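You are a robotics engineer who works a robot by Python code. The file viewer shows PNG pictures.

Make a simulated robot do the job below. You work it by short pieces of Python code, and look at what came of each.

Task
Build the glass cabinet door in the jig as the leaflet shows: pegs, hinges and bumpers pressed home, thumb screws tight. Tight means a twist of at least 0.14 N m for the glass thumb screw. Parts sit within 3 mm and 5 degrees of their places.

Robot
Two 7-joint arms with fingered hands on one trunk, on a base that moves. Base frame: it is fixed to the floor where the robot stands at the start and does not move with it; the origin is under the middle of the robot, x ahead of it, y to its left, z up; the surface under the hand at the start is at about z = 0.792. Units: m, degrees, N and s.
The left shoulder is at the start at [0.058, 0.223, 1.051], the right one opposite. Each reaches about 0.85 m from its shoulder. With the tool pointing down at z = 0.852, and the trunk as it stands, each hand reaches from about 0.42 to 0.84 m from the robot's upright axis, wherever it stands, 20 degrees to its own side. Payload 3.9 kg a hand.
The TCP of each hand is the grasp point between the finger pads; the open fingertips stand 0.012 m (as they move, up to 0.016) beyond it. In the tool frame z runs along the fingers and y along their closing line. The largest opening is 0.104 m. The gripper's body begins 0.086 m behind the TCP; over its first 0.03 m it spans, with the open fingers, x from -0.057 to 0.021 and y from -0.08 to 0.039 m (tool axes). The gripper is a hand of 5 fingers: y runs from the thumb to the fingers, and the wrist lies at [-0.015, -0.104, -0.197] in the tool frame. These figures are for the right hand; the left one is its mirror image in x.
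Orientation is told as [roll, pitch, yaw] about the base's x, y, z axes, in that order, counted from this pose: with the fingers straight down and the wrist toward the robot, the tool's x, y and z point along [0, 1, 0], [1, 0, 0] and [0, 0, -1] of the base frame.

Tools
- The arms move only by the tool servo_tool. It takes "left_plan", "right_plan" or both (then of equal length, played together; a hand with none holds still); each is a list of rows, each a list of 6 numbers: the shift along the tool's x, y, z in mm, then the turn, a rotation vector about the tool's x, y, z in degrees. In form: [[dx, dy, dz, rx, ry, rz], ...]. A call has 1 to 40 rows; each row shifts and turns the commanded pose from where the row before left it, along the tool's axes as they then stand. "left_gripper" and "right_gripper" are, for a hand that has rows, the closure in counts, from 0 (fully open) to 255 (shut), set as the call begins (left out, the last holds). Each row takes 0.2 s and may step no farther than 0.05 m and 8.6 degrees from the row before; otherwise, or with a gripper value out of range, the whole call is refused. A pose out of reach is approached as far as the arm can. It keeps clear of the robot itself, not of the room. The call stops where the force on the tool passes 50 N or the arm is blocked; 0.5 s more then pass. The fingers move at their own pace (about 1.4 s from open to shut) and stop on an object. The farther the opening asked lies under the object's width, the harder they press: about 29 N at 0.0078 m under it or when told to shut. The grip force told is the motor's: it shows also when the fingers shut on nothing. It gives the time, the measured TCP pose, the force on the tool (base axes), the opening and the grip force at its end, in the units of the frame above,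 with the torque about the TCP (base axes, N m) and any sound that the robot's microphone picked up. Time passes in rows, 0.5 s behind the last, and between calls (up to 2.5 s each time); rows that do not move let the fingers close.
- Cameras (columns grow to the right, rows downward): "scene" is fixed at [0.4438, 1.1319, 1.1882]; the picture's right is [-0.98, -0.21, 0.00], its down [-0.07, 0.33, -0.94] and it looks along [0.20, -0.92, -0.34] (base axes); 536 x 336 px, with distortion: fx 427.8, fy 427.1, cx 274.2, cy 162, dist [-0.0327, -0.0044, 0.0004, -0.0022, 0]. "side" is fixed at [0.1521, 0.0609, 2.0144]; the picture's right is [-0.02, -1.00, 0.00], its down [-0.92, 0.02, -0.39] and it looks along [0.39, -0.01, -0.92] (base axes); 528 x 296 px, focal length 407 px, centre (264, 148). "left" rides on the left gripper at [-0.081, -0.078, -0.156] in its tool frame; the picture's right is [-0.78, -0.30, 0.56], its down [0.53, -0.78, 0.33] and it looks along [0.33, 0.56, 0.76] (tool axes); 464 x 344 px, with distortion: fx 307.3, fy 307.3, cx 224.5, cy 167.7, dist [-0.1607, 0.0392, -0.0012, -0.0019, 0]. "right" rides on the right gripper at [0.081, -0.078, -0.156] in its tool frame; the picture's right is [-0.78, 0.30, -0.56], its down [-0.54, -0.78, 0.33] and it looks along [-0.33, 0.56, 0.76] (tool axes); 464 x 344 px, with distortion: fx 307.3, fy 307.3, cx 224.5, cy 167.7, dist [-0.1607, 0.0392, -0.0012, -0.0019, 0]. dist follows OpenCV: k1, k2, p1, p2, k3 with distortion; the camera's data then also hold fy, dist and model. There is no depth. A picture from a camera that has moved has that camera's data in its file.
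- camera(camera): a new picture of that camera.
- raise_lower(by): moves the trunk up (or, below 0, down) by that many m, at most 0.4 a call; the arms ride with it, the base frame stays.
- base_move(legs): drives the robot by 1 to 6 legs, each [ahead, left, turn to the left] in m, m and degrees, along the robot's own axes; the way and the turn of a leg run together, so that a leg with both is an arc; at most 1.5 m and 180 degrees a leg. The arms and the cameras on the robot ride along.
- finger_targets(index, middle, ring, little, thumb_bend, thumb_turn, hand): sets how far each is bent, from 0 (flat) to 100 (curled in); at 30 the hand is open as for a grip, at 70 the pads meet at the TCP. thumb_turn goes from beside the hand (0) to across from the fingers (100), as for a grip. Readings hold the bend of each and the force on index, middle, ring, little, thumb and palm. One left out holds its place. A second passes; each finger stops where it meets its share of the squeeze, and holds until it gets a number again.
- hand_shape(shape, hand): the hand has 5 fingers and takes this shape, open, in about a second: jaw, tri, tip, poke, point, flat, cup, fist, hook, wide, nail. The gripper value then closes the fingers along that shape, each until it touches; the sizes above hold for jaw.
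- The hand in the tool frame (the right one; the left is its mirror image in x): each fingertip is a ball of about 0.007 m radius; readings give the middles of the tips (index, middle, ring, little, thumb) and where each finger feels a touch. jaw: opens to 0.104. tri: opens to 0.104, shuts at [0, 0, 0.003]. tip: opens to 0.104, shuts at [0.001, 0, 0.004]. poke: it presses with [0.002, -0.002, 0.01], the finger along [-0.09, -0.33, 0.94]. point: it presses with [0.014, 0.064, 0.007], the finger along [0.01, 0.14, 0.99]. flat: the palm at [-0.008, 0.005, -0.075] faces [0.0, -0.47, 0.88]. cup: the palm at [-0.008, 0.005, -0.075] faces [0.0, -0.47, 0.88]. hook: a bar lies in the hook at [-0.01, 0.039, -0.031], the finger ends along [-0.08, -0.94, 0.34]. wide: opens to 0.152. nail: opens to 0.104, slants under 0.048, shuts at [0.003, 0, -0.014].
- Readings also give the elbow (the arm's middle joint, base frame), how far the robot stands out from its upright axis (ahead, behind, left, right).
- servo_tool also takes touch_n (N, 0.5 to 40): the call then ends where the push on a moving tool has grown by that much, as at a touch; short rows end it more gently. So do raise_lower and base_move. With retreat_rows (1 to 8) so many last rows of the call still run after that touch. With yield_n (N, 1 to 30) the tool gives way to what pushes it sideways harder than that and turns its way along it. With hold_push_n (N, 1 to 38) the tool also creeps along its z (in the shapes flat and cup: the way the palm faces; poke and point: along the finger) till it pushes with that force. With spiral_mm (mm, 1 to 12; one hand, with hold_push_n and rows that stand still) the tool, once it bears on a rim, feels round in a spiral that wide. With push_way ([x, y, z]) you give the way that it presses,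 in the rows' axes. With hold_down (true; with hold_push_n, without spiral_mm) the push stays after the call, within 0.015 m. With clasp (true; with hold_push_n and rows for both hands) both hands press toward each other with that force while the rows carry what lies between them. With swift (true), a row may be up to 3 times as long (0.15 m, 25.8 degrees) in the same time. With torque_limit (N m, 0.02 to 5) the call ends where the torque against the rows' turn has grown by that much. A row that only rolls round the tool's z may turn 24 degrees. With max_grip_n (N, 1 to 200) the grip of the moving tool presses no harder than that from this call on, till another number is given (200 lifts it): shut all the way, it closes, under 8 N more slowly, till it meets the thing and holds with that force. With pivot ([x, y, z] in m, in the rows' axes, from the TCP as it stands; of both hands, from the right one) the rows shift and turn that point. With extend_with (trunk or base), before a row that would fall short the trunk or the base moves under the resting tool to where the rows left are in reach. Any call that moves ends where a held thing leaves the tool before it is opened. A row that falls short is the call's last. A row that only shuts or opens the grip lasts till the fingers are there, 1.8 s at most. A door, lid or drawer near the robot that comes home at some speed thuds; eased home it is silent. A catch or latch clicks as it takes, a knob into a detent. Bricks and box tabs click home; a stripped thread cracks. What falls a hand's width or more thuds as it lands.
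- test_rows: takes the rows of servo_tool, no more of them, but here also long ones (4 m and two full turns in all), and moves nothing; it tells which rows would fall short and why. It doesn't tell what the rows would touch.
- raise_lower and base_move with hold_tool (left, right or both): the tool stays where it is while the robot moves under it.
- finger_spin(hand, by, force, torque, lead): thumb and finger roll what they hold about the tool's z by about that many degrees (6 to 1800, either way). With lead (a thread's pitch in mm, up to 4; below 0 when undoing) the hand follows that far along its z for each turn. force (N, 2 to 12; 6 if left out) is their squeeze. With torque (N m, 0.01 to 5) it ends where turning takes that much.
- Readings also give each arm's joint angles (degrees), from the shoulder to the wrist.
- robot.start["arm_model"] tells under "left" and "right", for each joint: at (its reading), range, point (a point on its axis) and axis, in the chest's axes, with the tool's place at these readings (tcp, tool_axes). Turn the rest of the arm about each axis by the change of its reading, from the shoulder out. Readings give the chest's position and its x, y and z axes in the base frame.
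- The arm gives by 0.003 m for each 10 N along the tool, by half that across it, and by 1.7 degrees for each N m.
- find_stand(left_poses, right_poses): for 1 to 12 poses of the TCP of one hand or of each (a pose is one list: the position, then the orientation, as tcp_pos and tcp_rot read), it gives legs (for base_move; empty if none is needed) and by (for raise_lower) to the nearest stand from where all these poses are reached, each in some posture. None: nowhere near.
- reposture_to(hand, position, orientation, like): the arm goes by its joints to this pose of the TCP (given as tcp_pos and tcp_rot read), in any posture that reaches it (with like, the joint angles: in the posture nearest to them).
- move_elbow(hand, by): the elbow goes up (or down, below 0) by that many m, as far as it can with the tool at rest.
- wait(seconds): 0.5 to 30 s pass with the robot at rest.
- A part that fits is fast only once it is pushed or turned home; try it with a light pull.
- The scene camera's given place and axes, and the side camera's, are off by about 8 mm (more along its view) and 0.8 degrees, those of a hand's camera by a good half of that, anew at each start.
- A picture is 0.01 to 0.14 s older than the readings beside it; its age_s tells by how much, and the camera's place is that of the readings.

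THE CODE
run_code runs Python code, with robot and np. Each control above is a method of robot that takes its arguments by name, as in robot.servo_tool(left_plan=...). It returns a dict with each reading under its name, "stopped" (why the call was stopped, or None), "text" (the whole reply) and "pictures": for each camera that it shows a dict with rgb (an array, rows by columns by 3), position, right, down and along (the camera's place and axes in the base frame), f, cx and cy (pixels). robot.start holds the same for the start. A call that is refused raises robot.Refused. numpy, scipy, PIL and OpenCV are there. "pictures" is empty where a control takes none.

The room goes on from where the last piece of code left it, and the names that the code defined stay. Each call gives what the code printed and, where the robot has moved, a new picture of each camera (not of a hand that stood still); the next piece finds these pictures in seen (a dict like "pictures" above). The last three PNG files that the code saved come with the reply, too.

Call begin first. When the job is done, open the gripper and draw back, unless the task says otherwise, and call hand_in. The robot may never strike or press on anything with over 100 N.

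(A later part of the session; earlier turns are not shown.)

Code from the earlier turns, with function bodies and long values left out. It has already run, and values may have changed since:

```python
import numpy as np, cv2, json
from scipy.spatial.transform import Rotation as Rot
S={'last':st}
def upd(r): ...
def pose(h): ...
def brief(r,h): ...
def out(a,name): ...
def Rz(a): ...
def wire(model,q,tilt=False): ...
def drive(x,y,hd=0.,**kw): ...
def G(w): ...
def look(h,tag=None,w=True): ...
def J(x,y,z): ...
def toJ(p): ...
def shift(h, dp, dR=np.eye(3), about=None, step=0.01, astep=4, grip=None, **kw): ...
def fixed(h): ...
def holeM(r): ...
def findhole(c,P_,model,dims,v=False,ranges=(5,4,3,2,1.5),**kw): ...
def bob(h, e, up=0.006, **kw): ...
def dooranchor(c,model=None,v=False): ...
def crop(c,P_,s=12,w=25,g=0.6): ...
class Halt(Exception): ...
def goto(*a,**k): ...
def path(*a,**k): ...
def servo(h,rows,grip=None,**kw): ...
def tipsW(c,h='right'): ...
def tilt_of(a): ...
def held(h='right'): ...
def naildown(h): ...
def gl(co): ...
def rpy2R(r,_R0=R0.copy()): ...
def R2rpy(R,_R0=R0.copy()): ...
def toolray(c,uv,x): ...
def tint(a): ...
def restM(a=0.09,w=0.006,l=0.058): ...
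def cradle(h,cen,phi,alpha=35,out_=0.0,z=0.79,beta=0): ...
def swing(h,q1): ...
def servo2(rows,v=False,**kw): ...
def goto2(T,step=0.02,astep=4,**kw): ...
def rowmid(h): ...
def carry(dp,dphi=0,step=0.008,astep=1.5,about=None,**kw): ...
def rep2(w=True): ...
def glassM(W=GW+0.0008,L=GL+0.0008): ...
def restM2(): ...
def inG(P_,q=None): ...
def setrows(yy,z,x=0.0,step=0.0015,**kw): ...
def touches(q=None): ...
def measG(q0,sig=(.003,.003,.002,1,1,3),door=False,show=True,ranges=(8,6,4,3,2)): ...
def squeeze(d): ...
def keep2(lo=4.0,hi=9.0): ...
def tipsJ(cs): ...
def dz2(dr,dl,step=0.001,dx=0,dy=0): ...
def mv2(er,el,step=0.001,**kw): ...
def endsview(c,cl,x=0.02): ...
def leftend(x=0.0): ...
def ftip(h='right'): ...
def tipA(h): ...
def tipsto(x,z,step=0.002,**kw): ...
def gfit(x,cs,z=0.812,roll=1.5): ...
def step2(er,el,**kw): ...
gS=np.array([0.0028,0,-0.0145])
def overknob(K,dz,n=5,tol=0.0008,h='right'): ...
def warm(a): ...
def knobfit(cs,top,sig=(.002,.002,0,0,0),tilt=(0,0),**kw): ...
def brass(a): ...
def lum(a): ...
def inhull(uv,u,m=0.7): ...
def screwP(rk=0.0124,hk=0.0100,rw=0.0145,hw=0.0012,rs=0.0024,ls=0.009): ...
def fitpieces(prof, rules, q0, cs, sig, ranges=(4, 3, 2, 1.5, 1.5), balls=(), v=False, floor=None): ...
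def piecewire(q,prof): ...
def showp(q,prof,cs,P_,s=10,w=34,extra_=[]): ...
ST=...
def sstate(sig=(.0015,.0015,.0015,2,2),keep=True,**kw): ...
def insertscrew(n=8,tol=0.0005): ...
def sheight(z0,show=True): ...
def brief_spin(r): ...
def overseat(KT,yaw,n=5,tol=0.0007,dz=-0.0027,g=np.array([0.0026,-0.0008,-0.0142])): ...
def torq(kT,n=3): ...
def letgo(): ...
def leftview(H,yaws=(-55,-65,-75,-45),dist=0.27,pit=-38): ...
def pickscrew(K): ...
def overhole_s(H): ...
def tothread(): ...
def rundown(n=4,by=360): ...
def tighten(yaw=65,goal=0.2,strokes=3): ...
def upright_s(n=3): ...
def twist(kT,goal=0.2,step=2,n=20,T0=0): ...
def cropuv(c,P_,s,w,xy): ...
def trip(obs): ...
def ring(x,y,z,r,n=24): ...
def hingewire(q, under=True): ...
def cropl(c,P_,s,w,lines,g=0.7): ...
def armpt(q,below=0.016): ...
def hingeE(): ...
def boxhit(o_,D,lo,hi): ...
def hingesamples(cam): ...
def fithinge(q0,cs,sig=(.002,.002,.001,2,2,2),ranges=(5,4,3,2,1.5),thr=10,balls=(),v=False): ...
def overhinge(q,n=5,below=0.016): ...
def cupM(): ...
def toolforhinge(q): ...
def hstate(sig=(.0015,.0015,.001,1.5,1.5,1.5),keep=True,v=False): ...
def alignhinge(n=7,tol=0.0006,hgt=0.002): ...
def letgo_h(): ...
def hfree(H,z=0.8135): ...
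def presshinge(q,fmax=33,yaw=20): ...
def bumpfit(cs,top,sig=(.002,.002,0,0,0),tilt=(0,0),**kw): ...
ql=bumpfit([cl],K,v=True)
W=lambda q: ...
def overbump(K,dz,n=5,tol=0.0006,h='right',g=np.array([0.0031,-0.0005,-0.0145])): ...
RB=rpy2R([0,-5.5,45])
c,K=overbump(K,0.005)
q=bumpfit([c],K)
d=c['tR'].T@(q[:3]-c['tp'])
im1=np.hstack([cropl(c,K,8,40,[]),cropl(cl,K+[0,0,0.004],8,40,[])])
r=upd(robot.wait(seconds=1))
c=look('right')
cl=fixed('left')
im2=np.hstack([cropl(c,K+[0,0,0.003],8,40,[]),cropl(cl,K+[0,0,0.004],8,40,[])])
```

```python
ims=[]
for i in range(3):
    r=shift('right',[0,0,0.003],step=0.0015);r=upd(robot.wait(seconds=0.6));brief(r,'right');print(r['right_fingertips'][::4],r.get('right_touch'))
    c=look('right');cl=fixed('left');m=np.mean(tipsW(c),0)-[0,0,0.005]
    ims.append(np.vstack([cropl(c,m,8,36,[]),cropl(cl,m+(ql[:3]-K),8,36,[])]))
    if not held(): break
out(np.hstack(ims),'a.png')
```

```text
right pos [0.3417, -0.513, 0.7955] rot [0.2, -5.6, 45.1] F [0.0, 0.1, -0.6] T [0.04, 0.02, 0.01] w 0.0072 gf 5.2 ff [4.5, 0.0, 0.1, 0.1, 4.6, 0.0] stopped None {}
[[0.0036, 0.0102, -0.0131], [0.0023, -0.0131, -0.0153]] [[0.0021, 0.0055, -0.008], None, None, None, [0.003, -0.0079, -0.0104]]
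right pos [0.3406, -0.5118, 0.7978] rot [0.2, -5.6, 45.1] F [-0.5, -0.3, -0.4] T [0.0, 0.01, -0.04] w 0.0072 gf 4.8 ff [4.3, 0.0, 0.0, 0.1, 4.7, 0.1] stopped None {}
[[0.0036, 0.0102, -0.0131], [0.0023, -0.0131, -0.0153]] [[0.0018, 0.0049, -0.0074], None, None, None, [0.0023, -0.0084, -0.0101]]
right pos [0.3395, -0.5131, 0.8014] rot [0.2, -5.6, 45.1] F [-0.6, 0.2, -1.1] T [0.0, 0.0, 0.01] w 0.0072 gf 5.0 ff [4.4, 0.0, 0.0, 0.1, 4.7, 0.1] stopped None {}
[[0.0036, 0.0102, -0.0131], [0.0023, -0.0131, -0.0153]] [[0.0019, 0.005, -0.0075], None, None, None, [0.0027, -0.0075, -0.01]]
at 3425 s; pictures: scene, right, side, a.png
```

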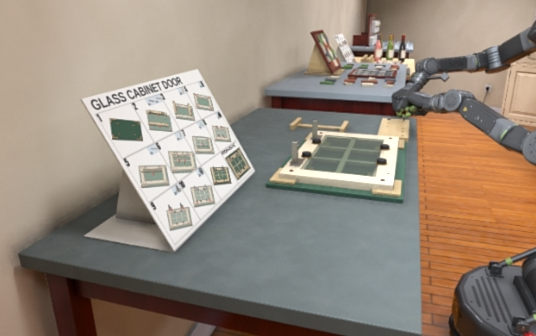

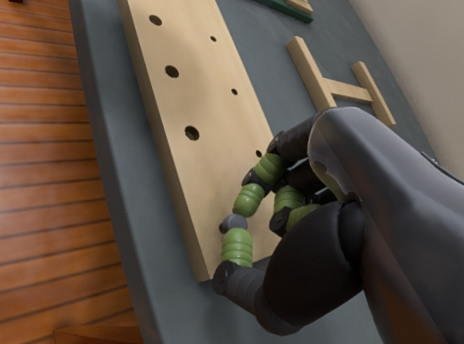

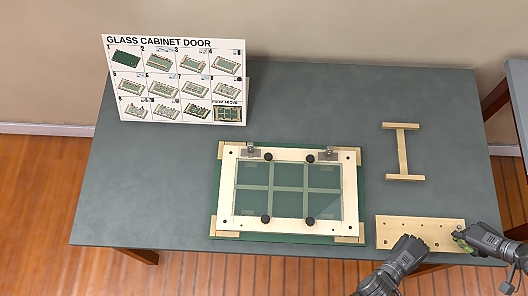

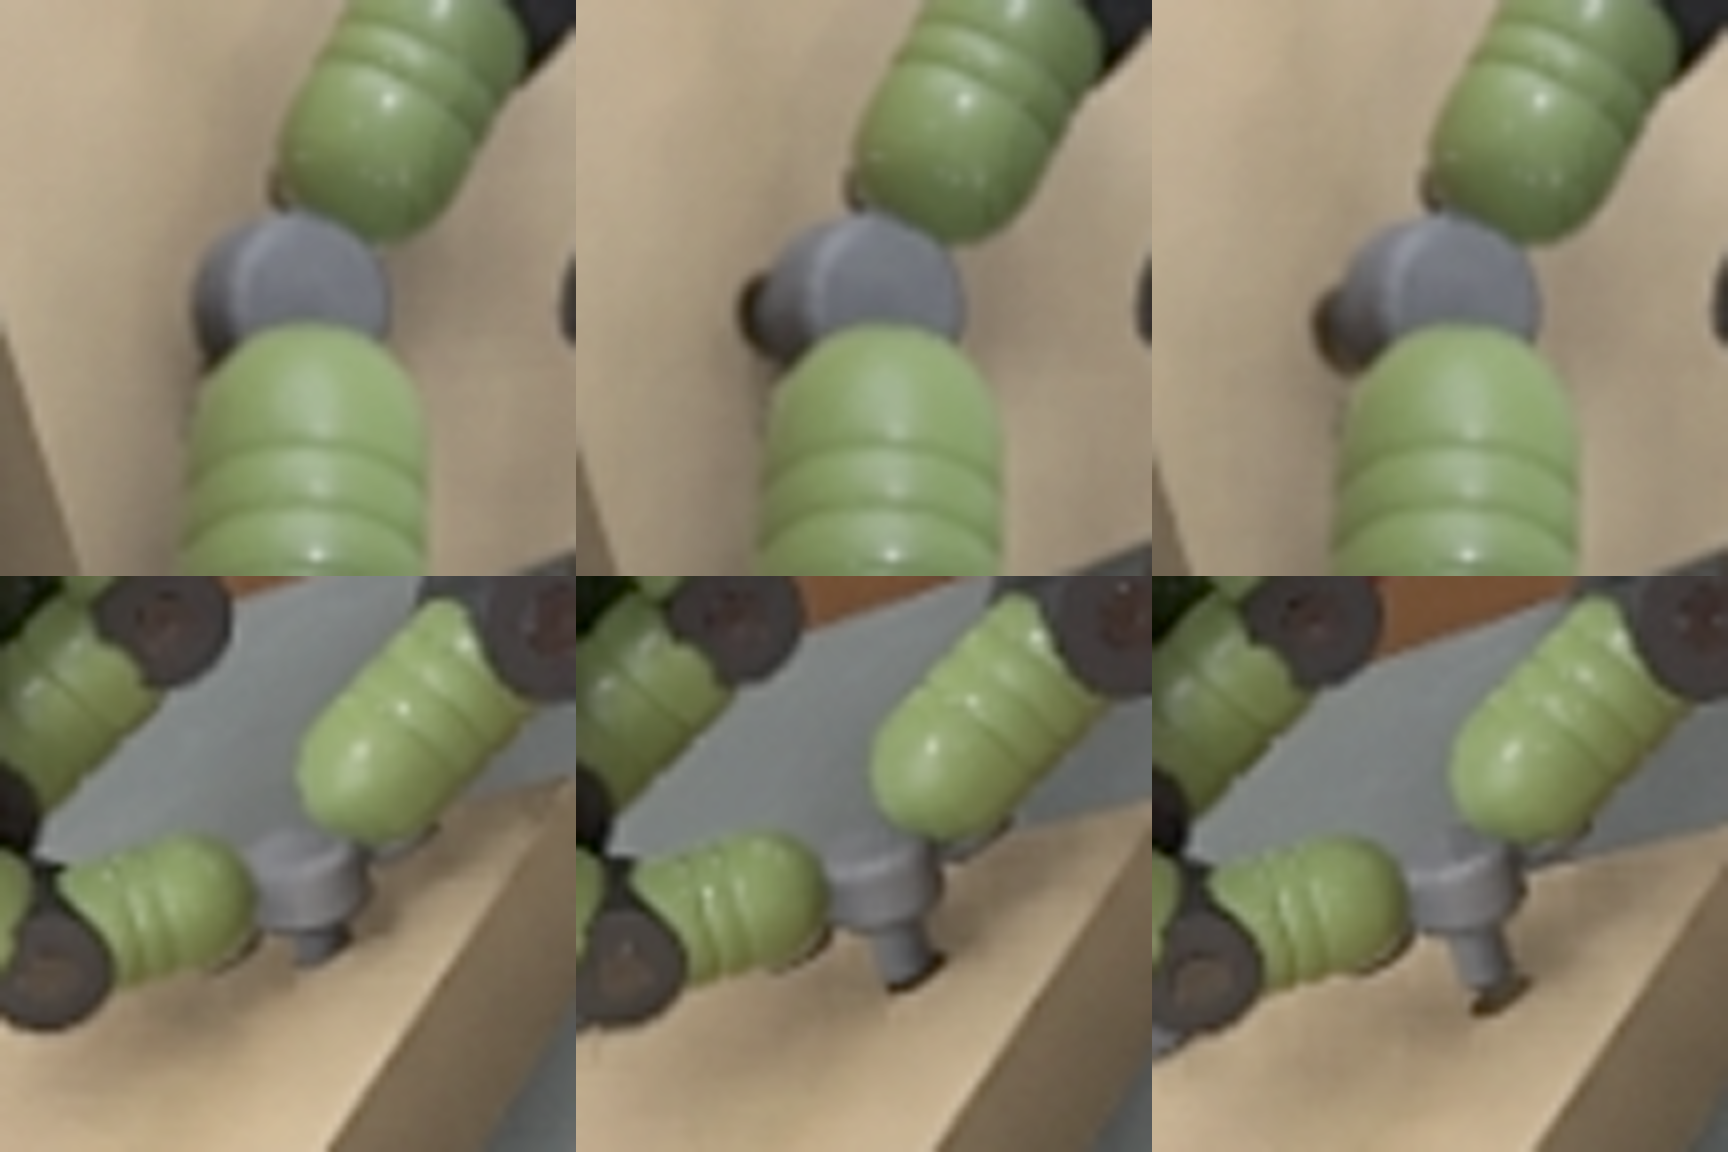

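```python
c0=c
r=upd(robot.wait(seconds=10));brief(r,'right');print(r['right_fingertips'][::4],r.get('right_touch'))
c=look('right');cl=fixed('left');cl['position']=cl['position']+(K-ql[:3])
m=np.mean(tipsW(c),0)-[0,0,0.005]
def bumpP(rh=0.0063,hh=0.0058,rs=0.0026,ls=0.008): return [[(0,rh-0.0006),(-0.0007,rh),(-hh,rh)],[(-hh,rs),(-hh-ls,rs)]]
# first guess from picked points
top=np.mean(tipsW(c),0)-[0,0,0.003];u=Rz(45)@np.array([1,0,0.])
ax=-np.cos(np.radians(14))*np.array([0,0,1.])+np.sin(np.radians(14))*u
q=np.r_[top,tilt_of(-ax),0.0063,0.0058,0.0026,0.008];print(q)
out(np.vstack([showp(q,bumpP,[c,cl],m,12,30),np.hstack([crop(c,m,12,30,0.7),crop(cl,m,12,30,0.7)])]),'a.png')
```

```text
right pos [0.3394, -0.513, 0.8013] rot [0.2, -5.6, 45.1] F [-0.1, -0.4, 0.3] T [-0.01, -0.01, -0.01] w 0.0072 gf 5.2 ff [4.4, 0.1, 0.0, 0.1, 4.8, 0.0] stopped None {}
[[0.0036, 0.0102, -0.0131], [0.0023, -0.0131, -0.0153]] [[0.0015, 0.0058, -0.0082], None, None, None, [0.0017, -0.0075, -0.0097]]
[ 0.3357 -0.5121  0.8123  9.8497 -9.9986  0.0063  0.0058  0.0026  0.008 ]
at 3436 s; pictures: scene, side, a.png
```

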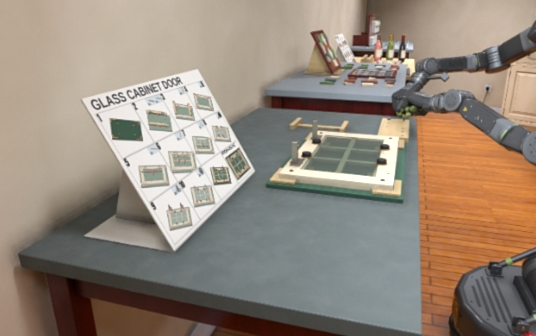

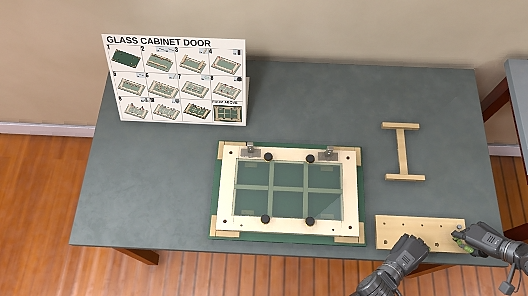

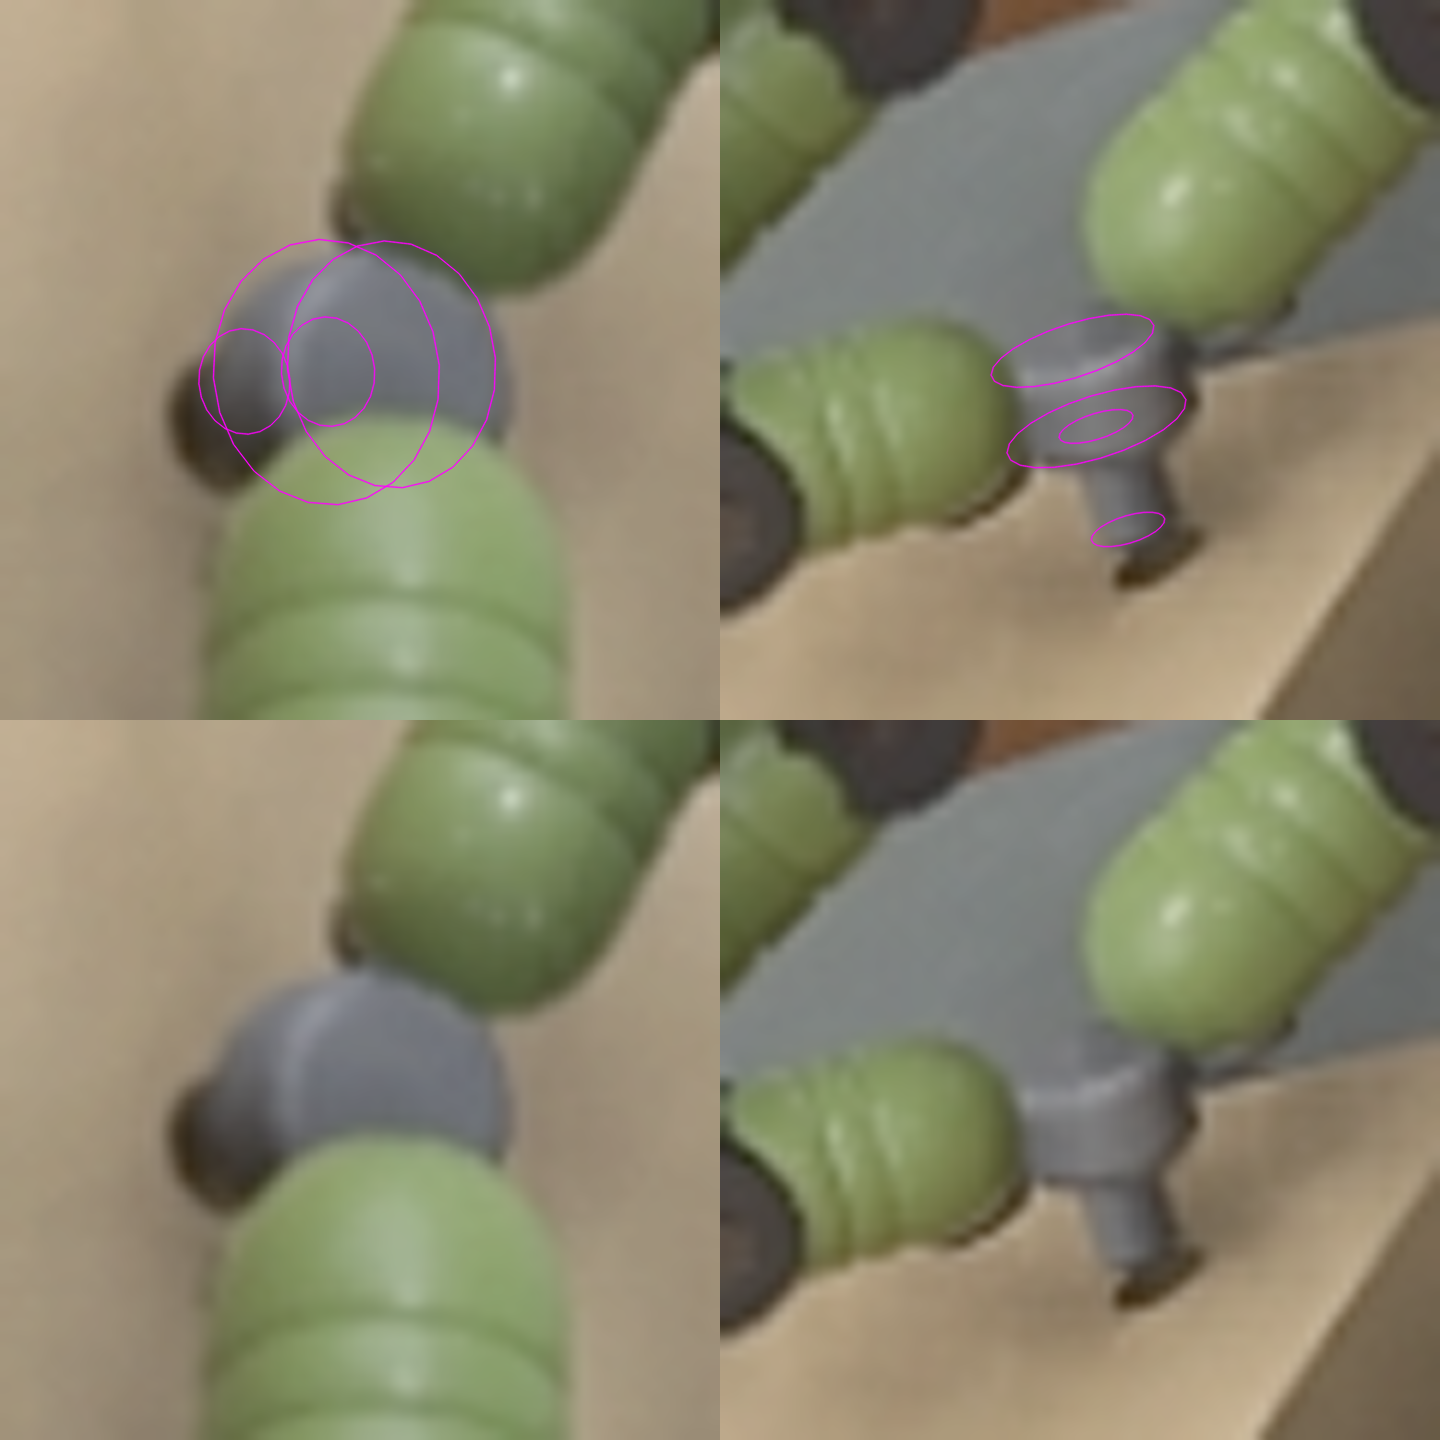

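```python
r=shift('right',[0.002,0.006,0.003],step=0.002)
c=look('right');cl=fixed('left');cl['position']=cl['position']+(K-ql[:3])
m=np.mean(tipsW(c),0)-[0,0,0.005]
BRULES=[(0,lum,-1,14,[],[]),(1,lum,-1,14,[0],[])]
q0=np.r_[np.mean(tipsW(c),0)-[0,0,0.0037]-0.0008*u,tilt_of(-ax),0.0065,0.0058,0.003,0.008]
q=fitpieces(bumpP,BRULES,q0,[c,cl],[.0015,.0015,.0015,5,5,.0004,.0006,.0005,.001],balls=[(t_,0.0088) for t_ in tipsW(c)],v=True)
out(np.vstack([showp(q,bumpP,[c,cl],m,12,30),np.hstack([crop(c,m,12,30,0.7),crop(cl,m,12,30,0.7)])]),'a.png')
```

```text
fit [  0.3391  -0.5074   0.8144   6.24   -11.148    0.0067   0.006    0.0029   0.0083] [23, 2, 12, 13] med 0.17
at 3437 s; pictures: scene, right, side, a.png
```

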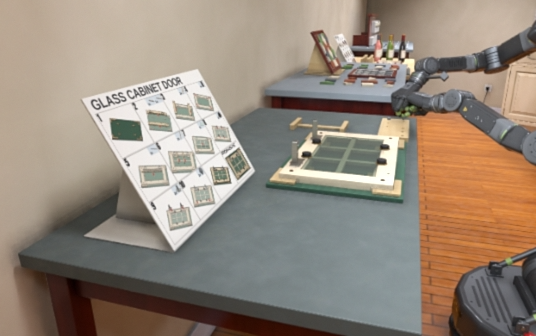

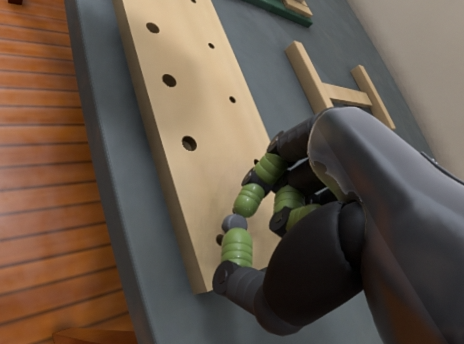

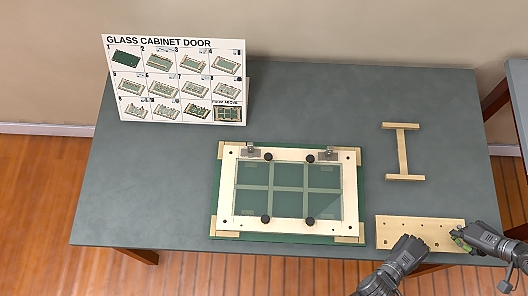

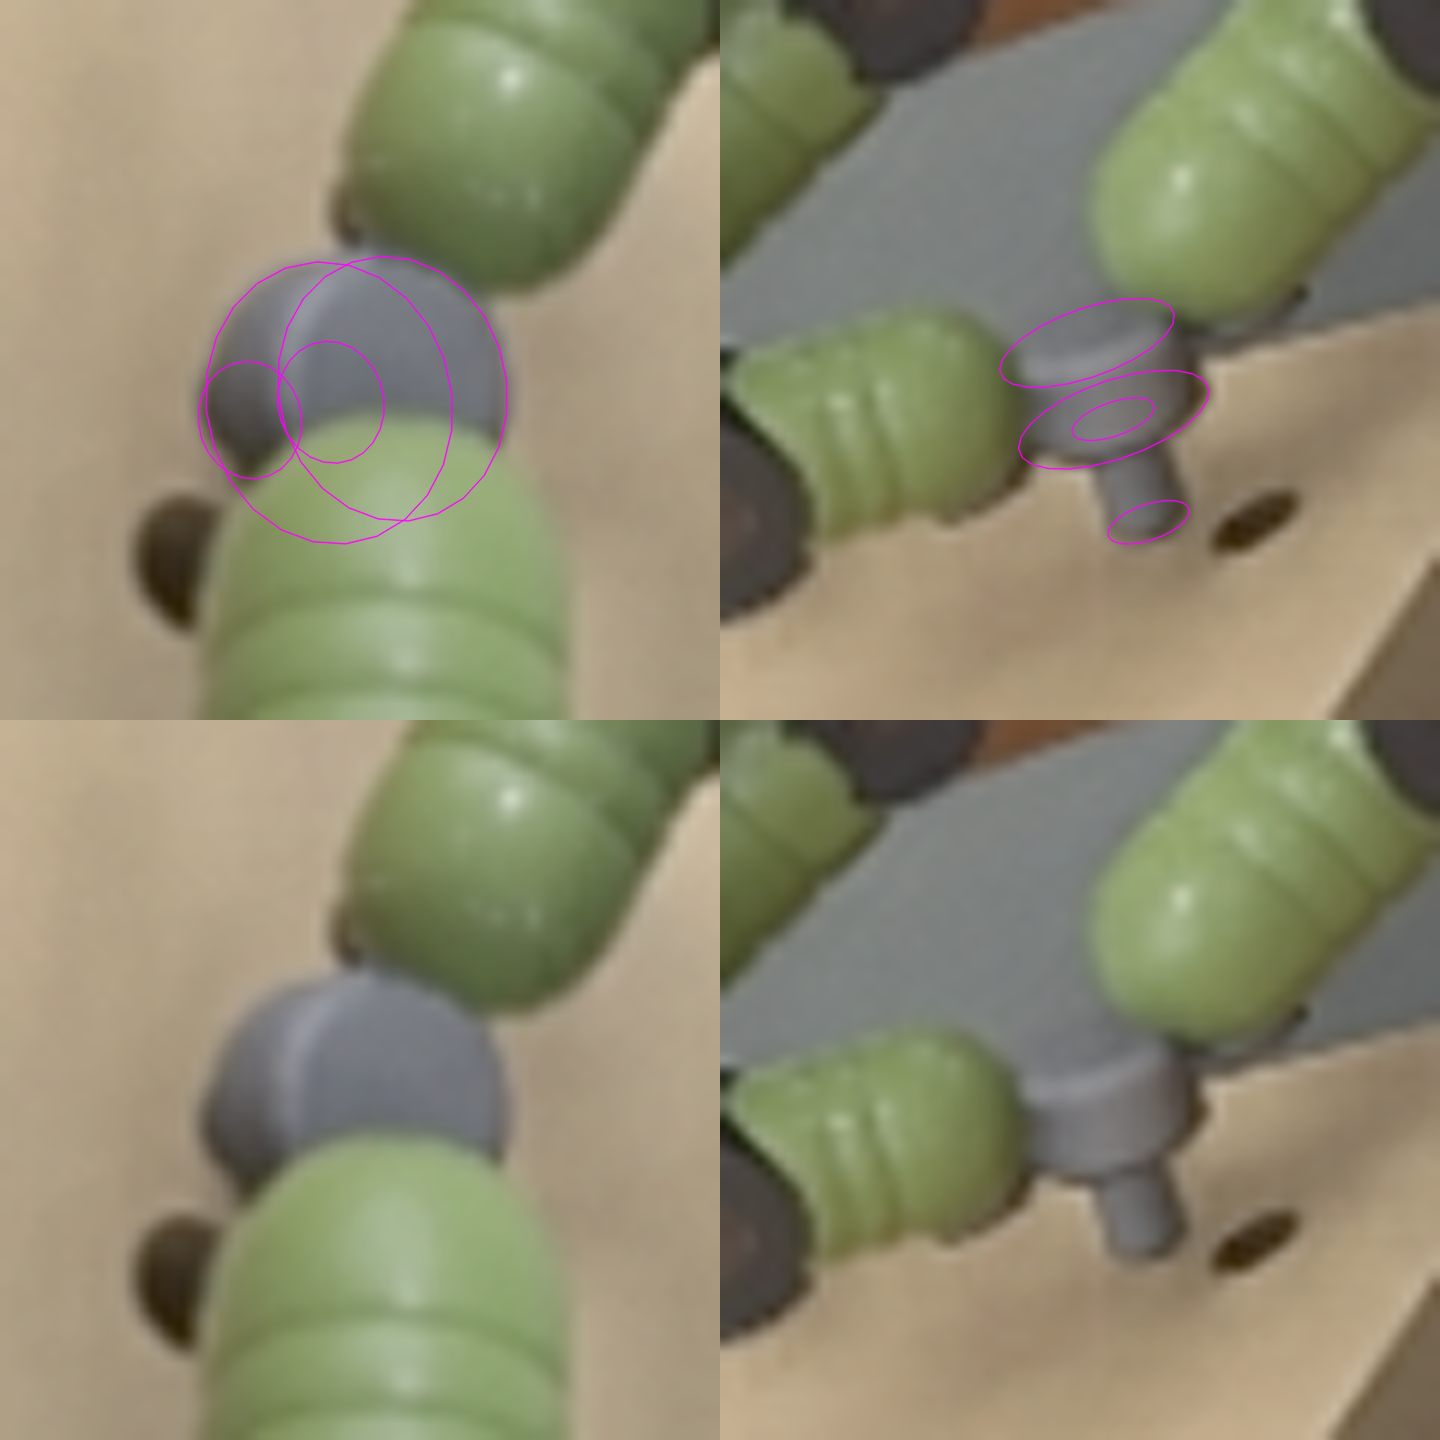

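```python
BDIM=[0.0066,0.006,0.0029,0.0082];BL=0.0142
def sethb(c,q):
    ST['topT']=c['tR'].T@(q[:3]-c['tp']);ST['axT']=c['tR'].T@Rot.from_euler('xy',q[3:5],degrees=True).apply([0,0,-1])
def plumb(R):
    a=R@ST['axT'];b=np.array([0,0,-1.]);v=np.cross(a,b)
    return Rot.from_rotvec(v/np.linalg.norm(v)*np.arctan2(np.linalg.norm(v),a@b)).as_matrix()@R
sethb(c,q);print(ST['topT'],ST['axT'])
Rb=plumb(pose('right')[1]);print(R2rpy(Rb))
pl_,Rl_=pose('left')
path('left',[(pl_+[0,0.01,0.05],Rl_),(np.array([0.37,-0.25,0.91]),Rl_)],step=0.02)
p,R=pose('right')
path('right',[(p+[0,0,0.01],R),(np.array([0.385,-0.47,0.835]),Rb)],step=0.008,astep=2)
print(held())
drive(-0.14,-0.02)
print(held(),pose('right')[0],pose('left')[0],S['last']['right_finger forces'])
```

```text
[ 0.0022 -0.0025 -0.0107] [-0.0613  0.1179  0.9911]
[ 3.5383  6.7688 45.1383]
left pos [0.3709, -0.2484, 0.9113] rot [0.1, -38.1, -47.8] F [0.2, 0.6, 0.9] T [-0.01, -0.02, -0.02] w 0.096 gf 0.0 ff [0.1, 0.1, 0.1, 0.0, 0.1, 0.0] stopped None {}
right pos [0.3863, -0.468, 0.8367] rot [3.5, 6.9, 45.2] F [0.0, 0.8, 0.0] T [0.01, 0.0, -0.04] w 0.0073 gf 4.6 ff [4.4, 0.1, 0.1, 0.0, 4.7, 0.1] stopped None {}
True
base [-0.1364 -0.0065 -0.1   ] None {}
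True [ 0.3886 -0.2419  0.8376] [ 0.3753 -0.0214  0.9114] [3.6, 0.1, 0.0, 0.0, 3.9, 0.0]
at 3444 s; pictures: scene, right, left, side
```

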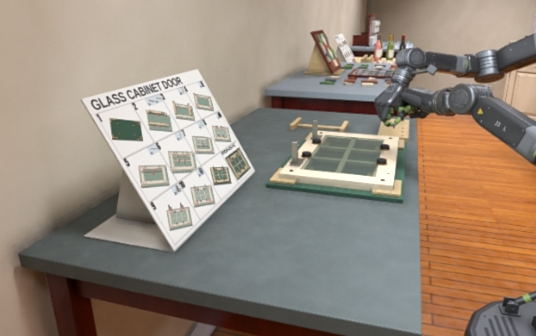

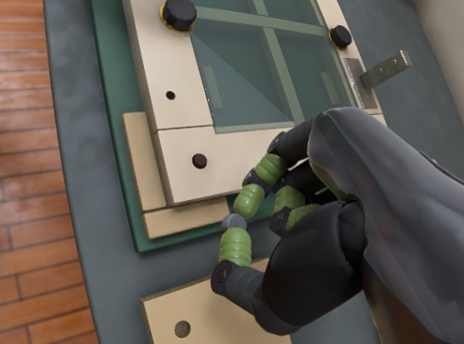

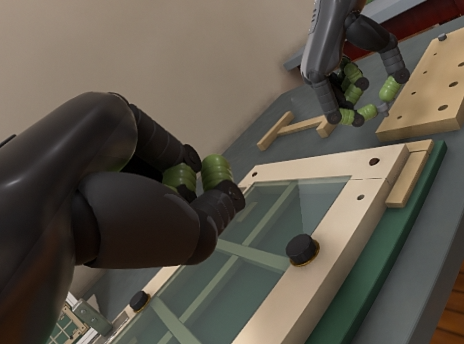

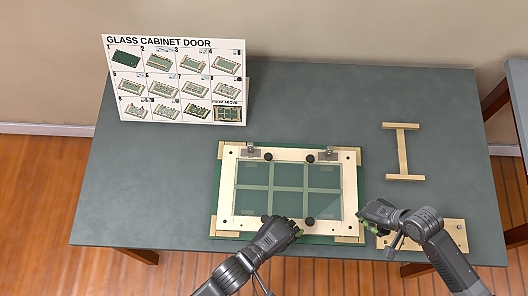

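```python
HB=[np.array(J(-0.1195,-0.1345,0.812)),np.array(J(-0.1195,0.1345,0.812))];H=HB[0]
c=look('right');dooranchor(c);hr0=findhole(c,H,holeM,[0.0032],v=True)[:3]
cl=leftview(H,yaws=(-48,-55,-65),pit=-36)
def overhole_b(H):
    cl=fixed('left');dooranchor(cl);hl=findhole(cl,H,holeM,[0.0032],v=True)[:3]
    R=plumb(pose('right')[1]);off=Rz(45)@np.array([-0.003,0,0.])
    path('right',[(np.r_[(H-R@ST['topT'])[:2],pose('right')[0][2]],R),(H+[0,0,0.036]+off-R@ST['topT'],R)],step=0.01)
    c=look('right');dooranchor(c);hr=findhole(c,H,holeM,[0.0032],v=True)[:3]
    ST['hp']=hr;ST['dl']=hr-hl;print('  hole',(toJ(hr)*1000).round(1),(ST['dl']*1000).round(1))
    return np.hstack([cropl(x,H+[0,0,0.01],9,40,wire(holeM,np.r_[h_,0,0.0032])) for x,h_ in((c,hr),(cl,hl))])
out(overhole_b(H),'a.png');print(toJ(hr0),held())
```

```text
fit [ 0.3892 -0.1437  0.812  -4.021   0.0032] n [16] med 0.2 offs [0.]
left pos [0.3883, -0.0067, 0.8573] rot [0.4, -35.9, -48.0] F [1.1, 0.3, -0.7] T [-0.01, -0.01, 0.02] w 0.096 gf 0.1 ff [0.0, 0.0, 0.0, 0.0, 0.0, 0.1] stopped None {}
fit [ 0.3893 -0.1438  0.812  -4.021   0.0032] n [16] med 0.03 offs [0.]
right pos [0.3892, -0.1464, 0.8386] rot [3.4, 6.7, 45.0] F [-0.4, 1.3, 0.2] T [0.01, 0.0, -0.02] w 0.0071 gf 5.1 ff [4.5, 0.0, 0.0, 0.0, 4.7, 0.1] stopped None {}
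fit [ 0.3892 -0.1436  0.812  -4.021   0.0032] n [16] med 0.22 offs [0.]
  hole [-119.8 -134.6  812. ] [-0.1  0.2  0. ]
[-0.1199 -0.1347  0.812 ] True
at 3450 s; pictures: scene, right, left, side, a.png
```

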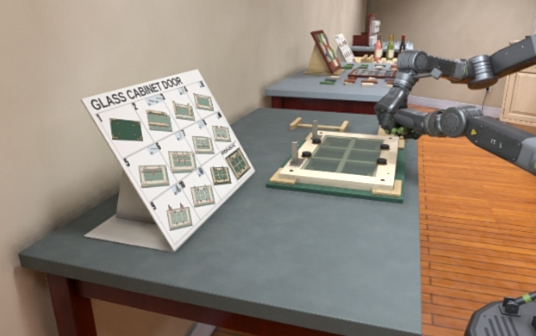

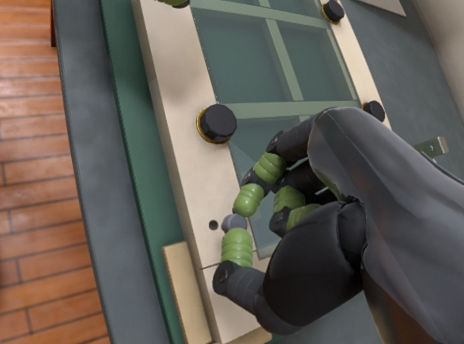

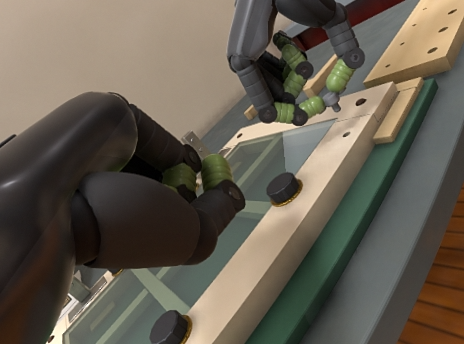

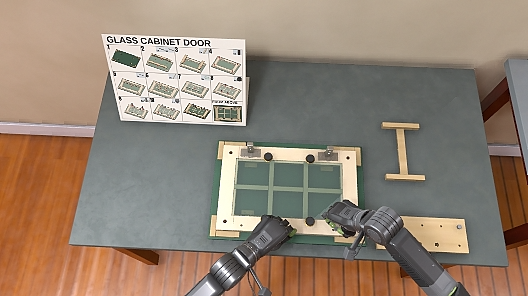

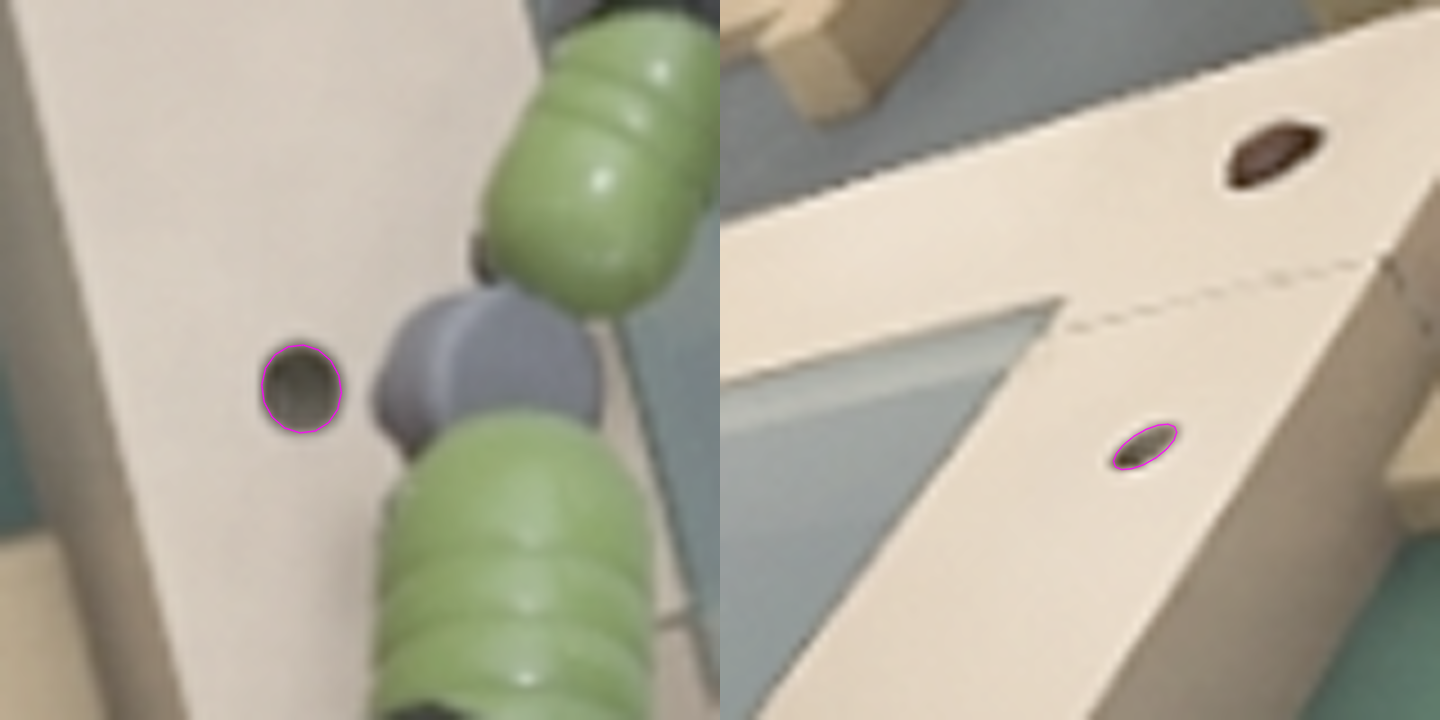

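```python
def bstate(sig=(.0012,.0012,.0012,3,3),keep=True,**kw):
    c=look('right');dooranchor(c);cl=fixed('left');dooranchor(cl);cl['position']=cl['position']+ST['dl']
    top=c['tp']+c['tR']@ST['topT'];t=tilt_of(-(c['tR']@ST['axT']))
    q=fitpieces(bumpP,BRULES,np.r_[top,t,BDIM],[c,cl],list(sig)+[0]*4,balls=[(t_,0.0088) for t_ in tipsW(c)]+[(ST['hp'],0.0036)],floor=0.8125,**kw)
    ax=Rot.from_euler('xy',q[3:5],degrees=True).apply([0,0,-1]);tip=q[:3]+ax*BL
    if keep: sethb(c,q)
    print('  tip-hole',((tip-ST['hp'])*1000).round(1),'tilt',q[3:5].round(1),'in tool',(c['tR'].T@(q[:3]-c['tp'])*1000).round(1),'F',S['last']['right_mean force'])
    ST['q']=q;ST['cs']=(c,cl);m=(q[:3]+ST['hp'])/2
    return tip,q,np.hstack([showp(q,bumpP,[c,cl],m,11,28,wire(holeM,np.r_[ST['hp'],0,0.0032])),crop(cl,m,11,28,0.7)])
p,R=pose('right');tip=p+R@(ST['topT']+ST['axT']*BL)
e=ST['hp']+[0,0,0.006]-tip
shift('right',[e[0],e[1],0],step=0.004);shift('right',[0,0,e[2]],step=0.003)
tip,q,im1=bstate(v=True);tip,q,im2=bstate(v=True)
out(np.vstack([im1,im2]),'a.png')
```

```text
fit [ 0.3867 -0.1435  0.8318 -0.9875 -0.9393  0.0066  0.006   0.0029  0.0082] [15, 0, 17, 13] med 0.18
  tip-hole [-2.3 -0.1  5.6] tilt [-1.  -0.9] in tool [  2.6  -2.1 -11.3] F [-0.3, -0.19, -0.22]
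fit [ 0.3866 -0.1433  0.832  -1.7893 -1.6517  0.0066  0.006   0.0029  0.0082] [15, 0, 18, 13] med 0.19
  tip-hole [-2.2 -0.1  5.8] tilt [-1.8 -1.7] in tool [  2.8  -2.2 -11.4] F [-0.06, 0.15, 0.41]
at 3453 s; pictures: scene, right, side, a.png
```

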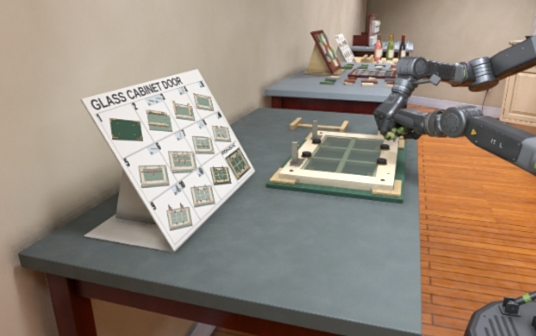

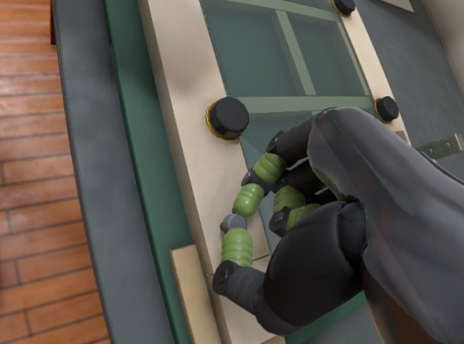

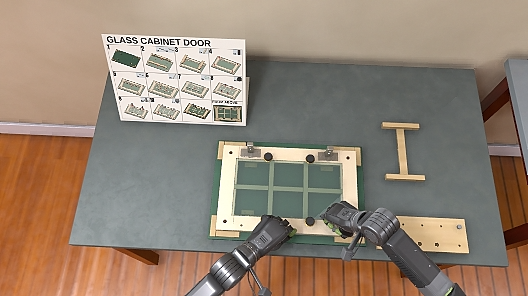

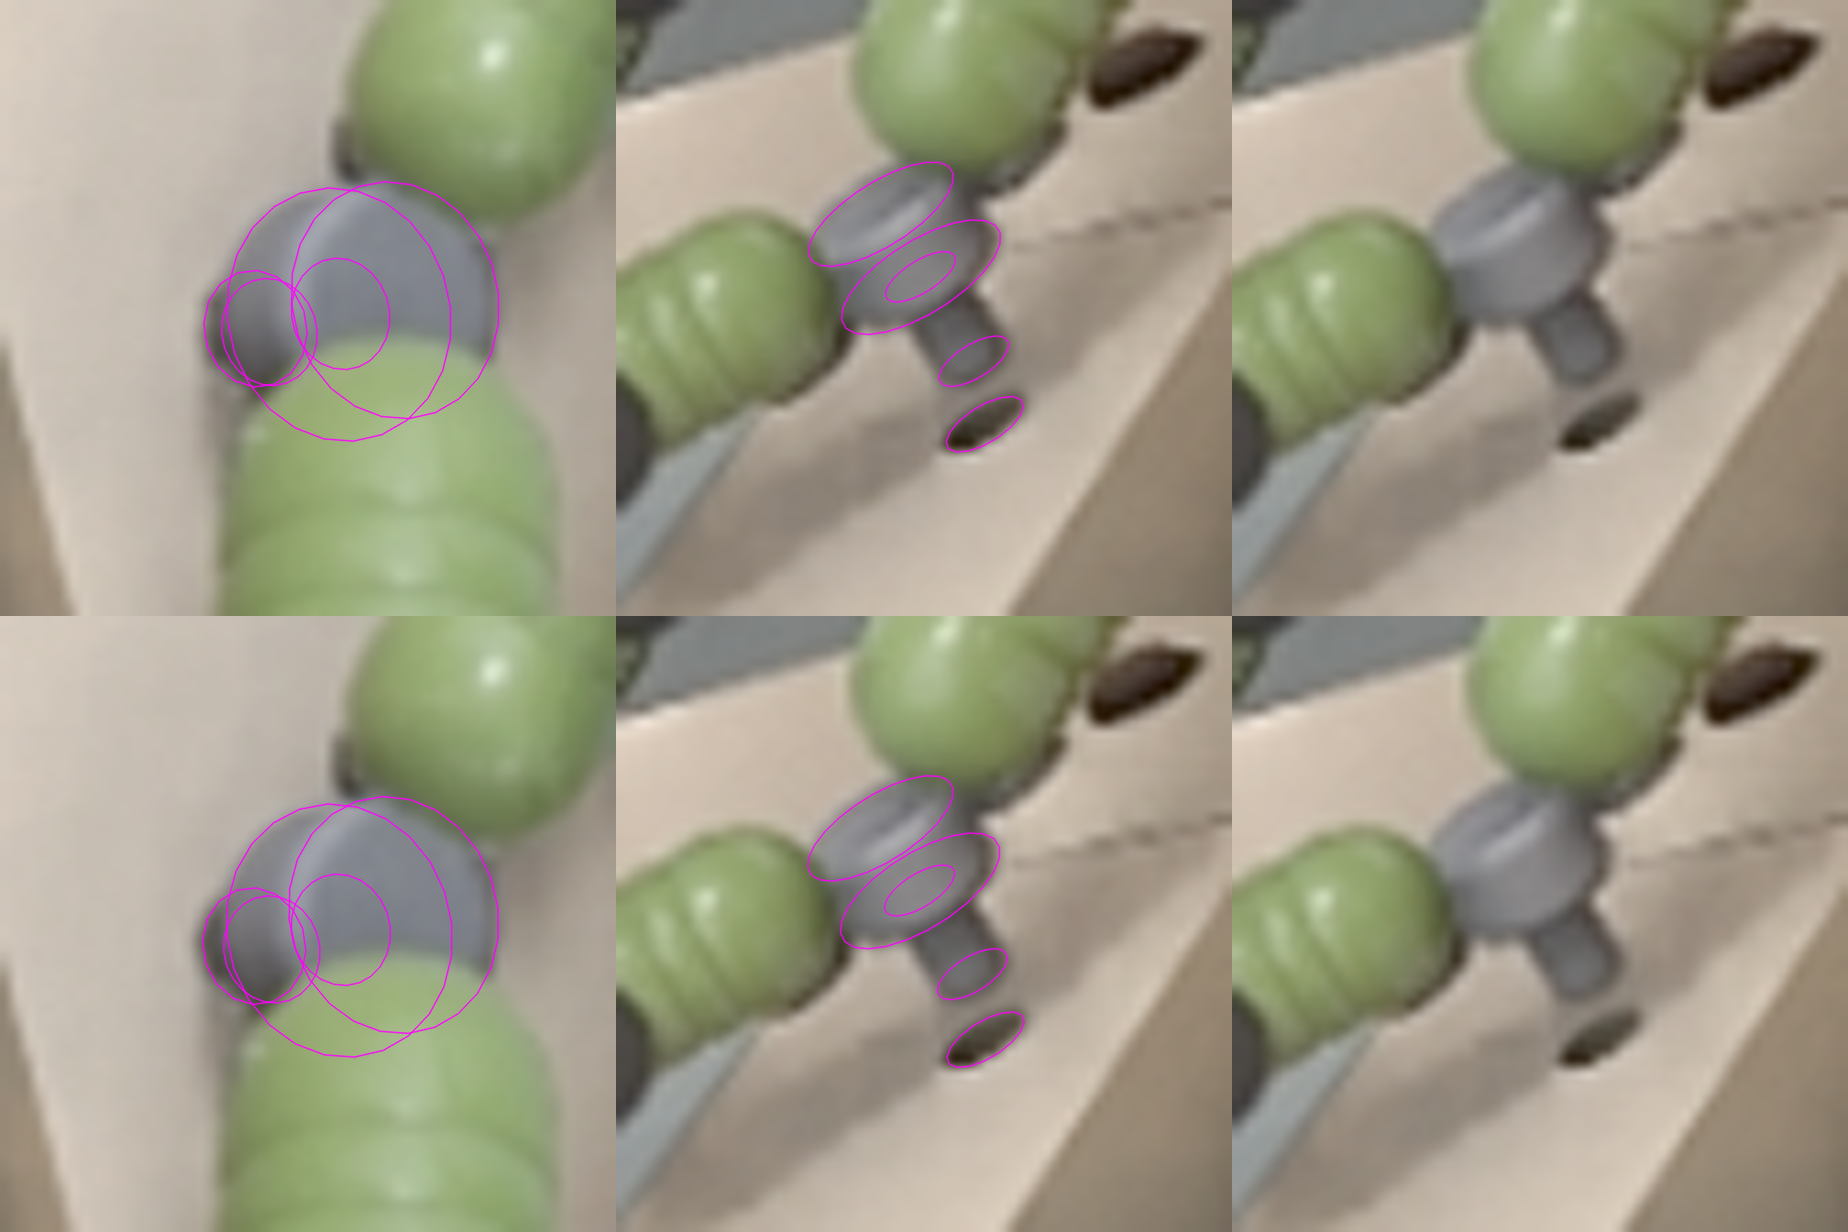

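```python
def alignbump(n=8,tol=0.0004,hgt=0.0018):
    hp=ST['hp']
    for i in range(n+1):
        tip,q,im=bstate(sig=(.001,.001,.001,1.2,1.2),keep=False);d=tip-hp
        if not held(): raise Halt('lost')
        if (np.linalg.norm(d[:2])<tol+0.00003*i and d[2]<0.003) or i==n: return d,im
        e=hp+[0,0,hgt]-tip;bob('right',np.r_[e[:2]*(1 if i==0 else 0.6),e[2]],up=0.004)
d,im=alignbump();out(im,'a.png')
```

```text
tip-hole [-2.1 -0.1  5.8] tilt [-1.9 -1.8] in tool [  2.8  -2.2 -11.4] F [0.07, -0.13, -0.18]
  tip-hole [0.5 0.2 2.2] tilt [-1.9 -1.8] in tool [  2.7  -1.9 -11.1] F [0.27, -0.49, -0.26]
  tip-hole [-0.   0.3  1.2] tilt [-1.9 -1.7] in tool [  3.2  -2.1 -11.3] F [-0.46, -0.19, 0.05]
at 3457 s; pictures: scene, right, side, a.png
```

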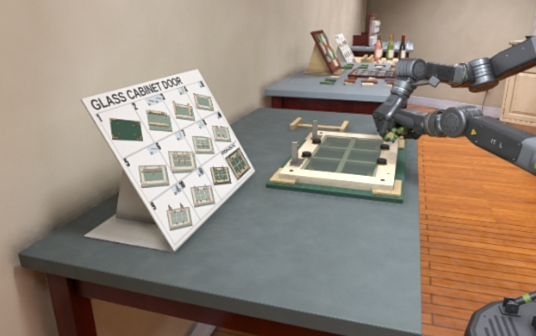

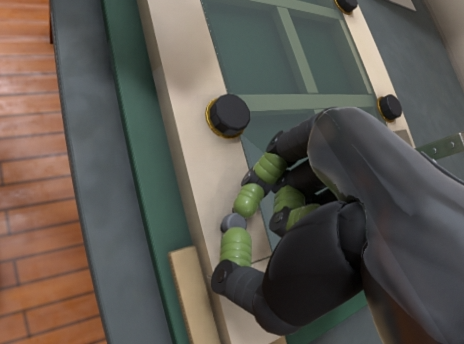

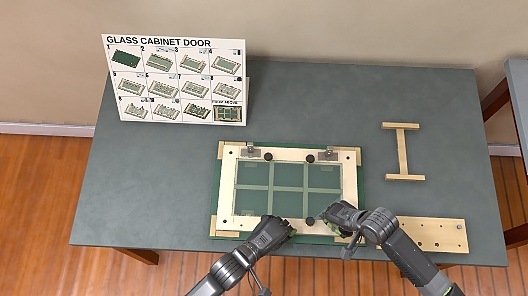

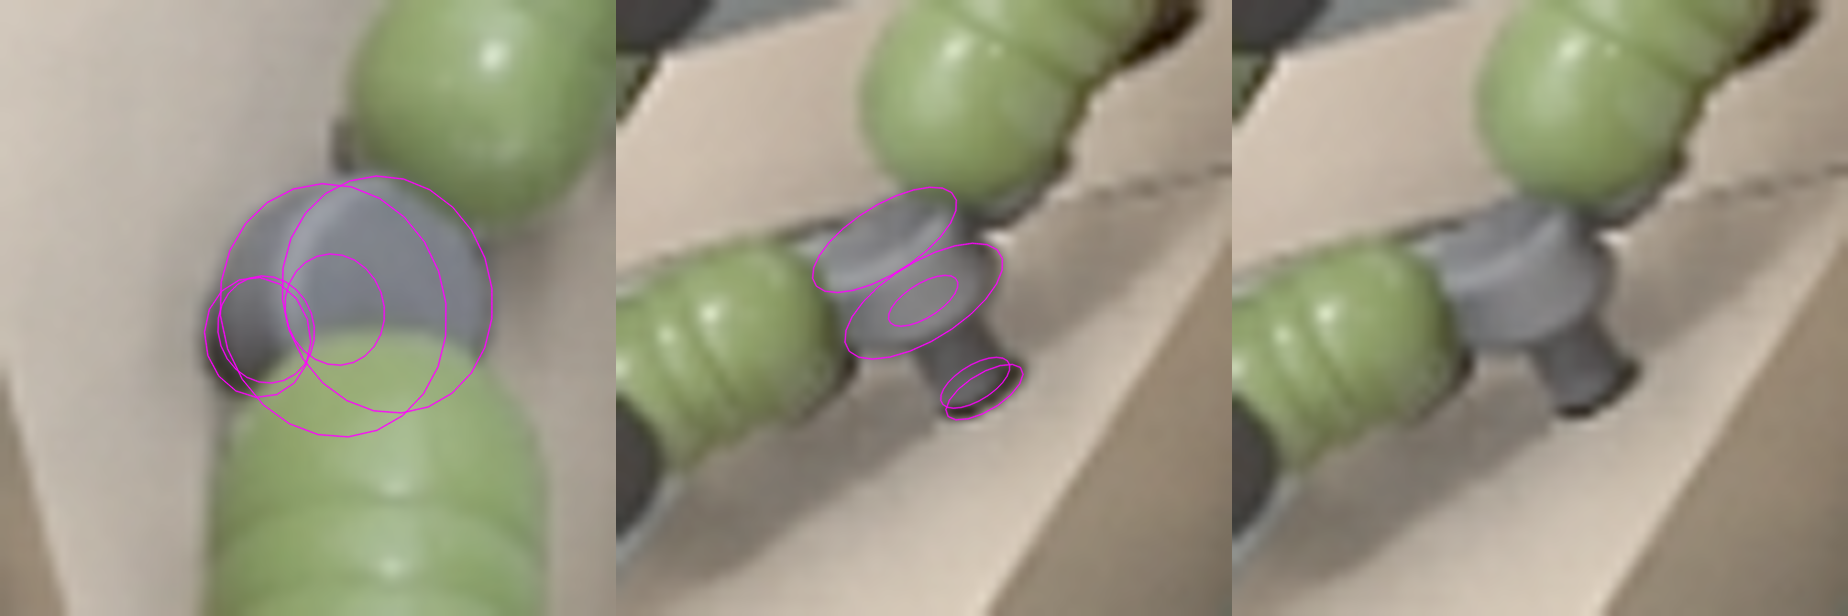

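```python
r=shift('right',[0,0,-0.0055],step=0.0009,touch_n=1.5);brief(r,'right')
tip,q,im=bstate(keep=False);print(S['last']['right_finger forces'],held());out(im,'a.png')
```

```text
right pos [0.393, -0.1425, 0.8142] rot [3.4, 6.9, 45.0] F [-0.5, -0.9, 0.4] T [0.05, 0.03, 0.03] w 0.0072 gf 4.9 ff [4.7, 0.1, 0.0, 0.0, 6.1, 0.1] stopped stopped in row 5 (right hand): the force on the tool changed by as much as was asked; the commanded pose now lies on the row's line, as far along as the tool got {}
  tip-hole [0.7 0.5 0.2] tilt [-2.8 -1.6] in tool [  3.3  -2.1 -11.4] F [-0.46, -1.85, 1.21]
[4.1, 0.1, 0.0, 0.0, 6.7, 0.0] True
at 3459 s; pictures: scene, side, a.png
```

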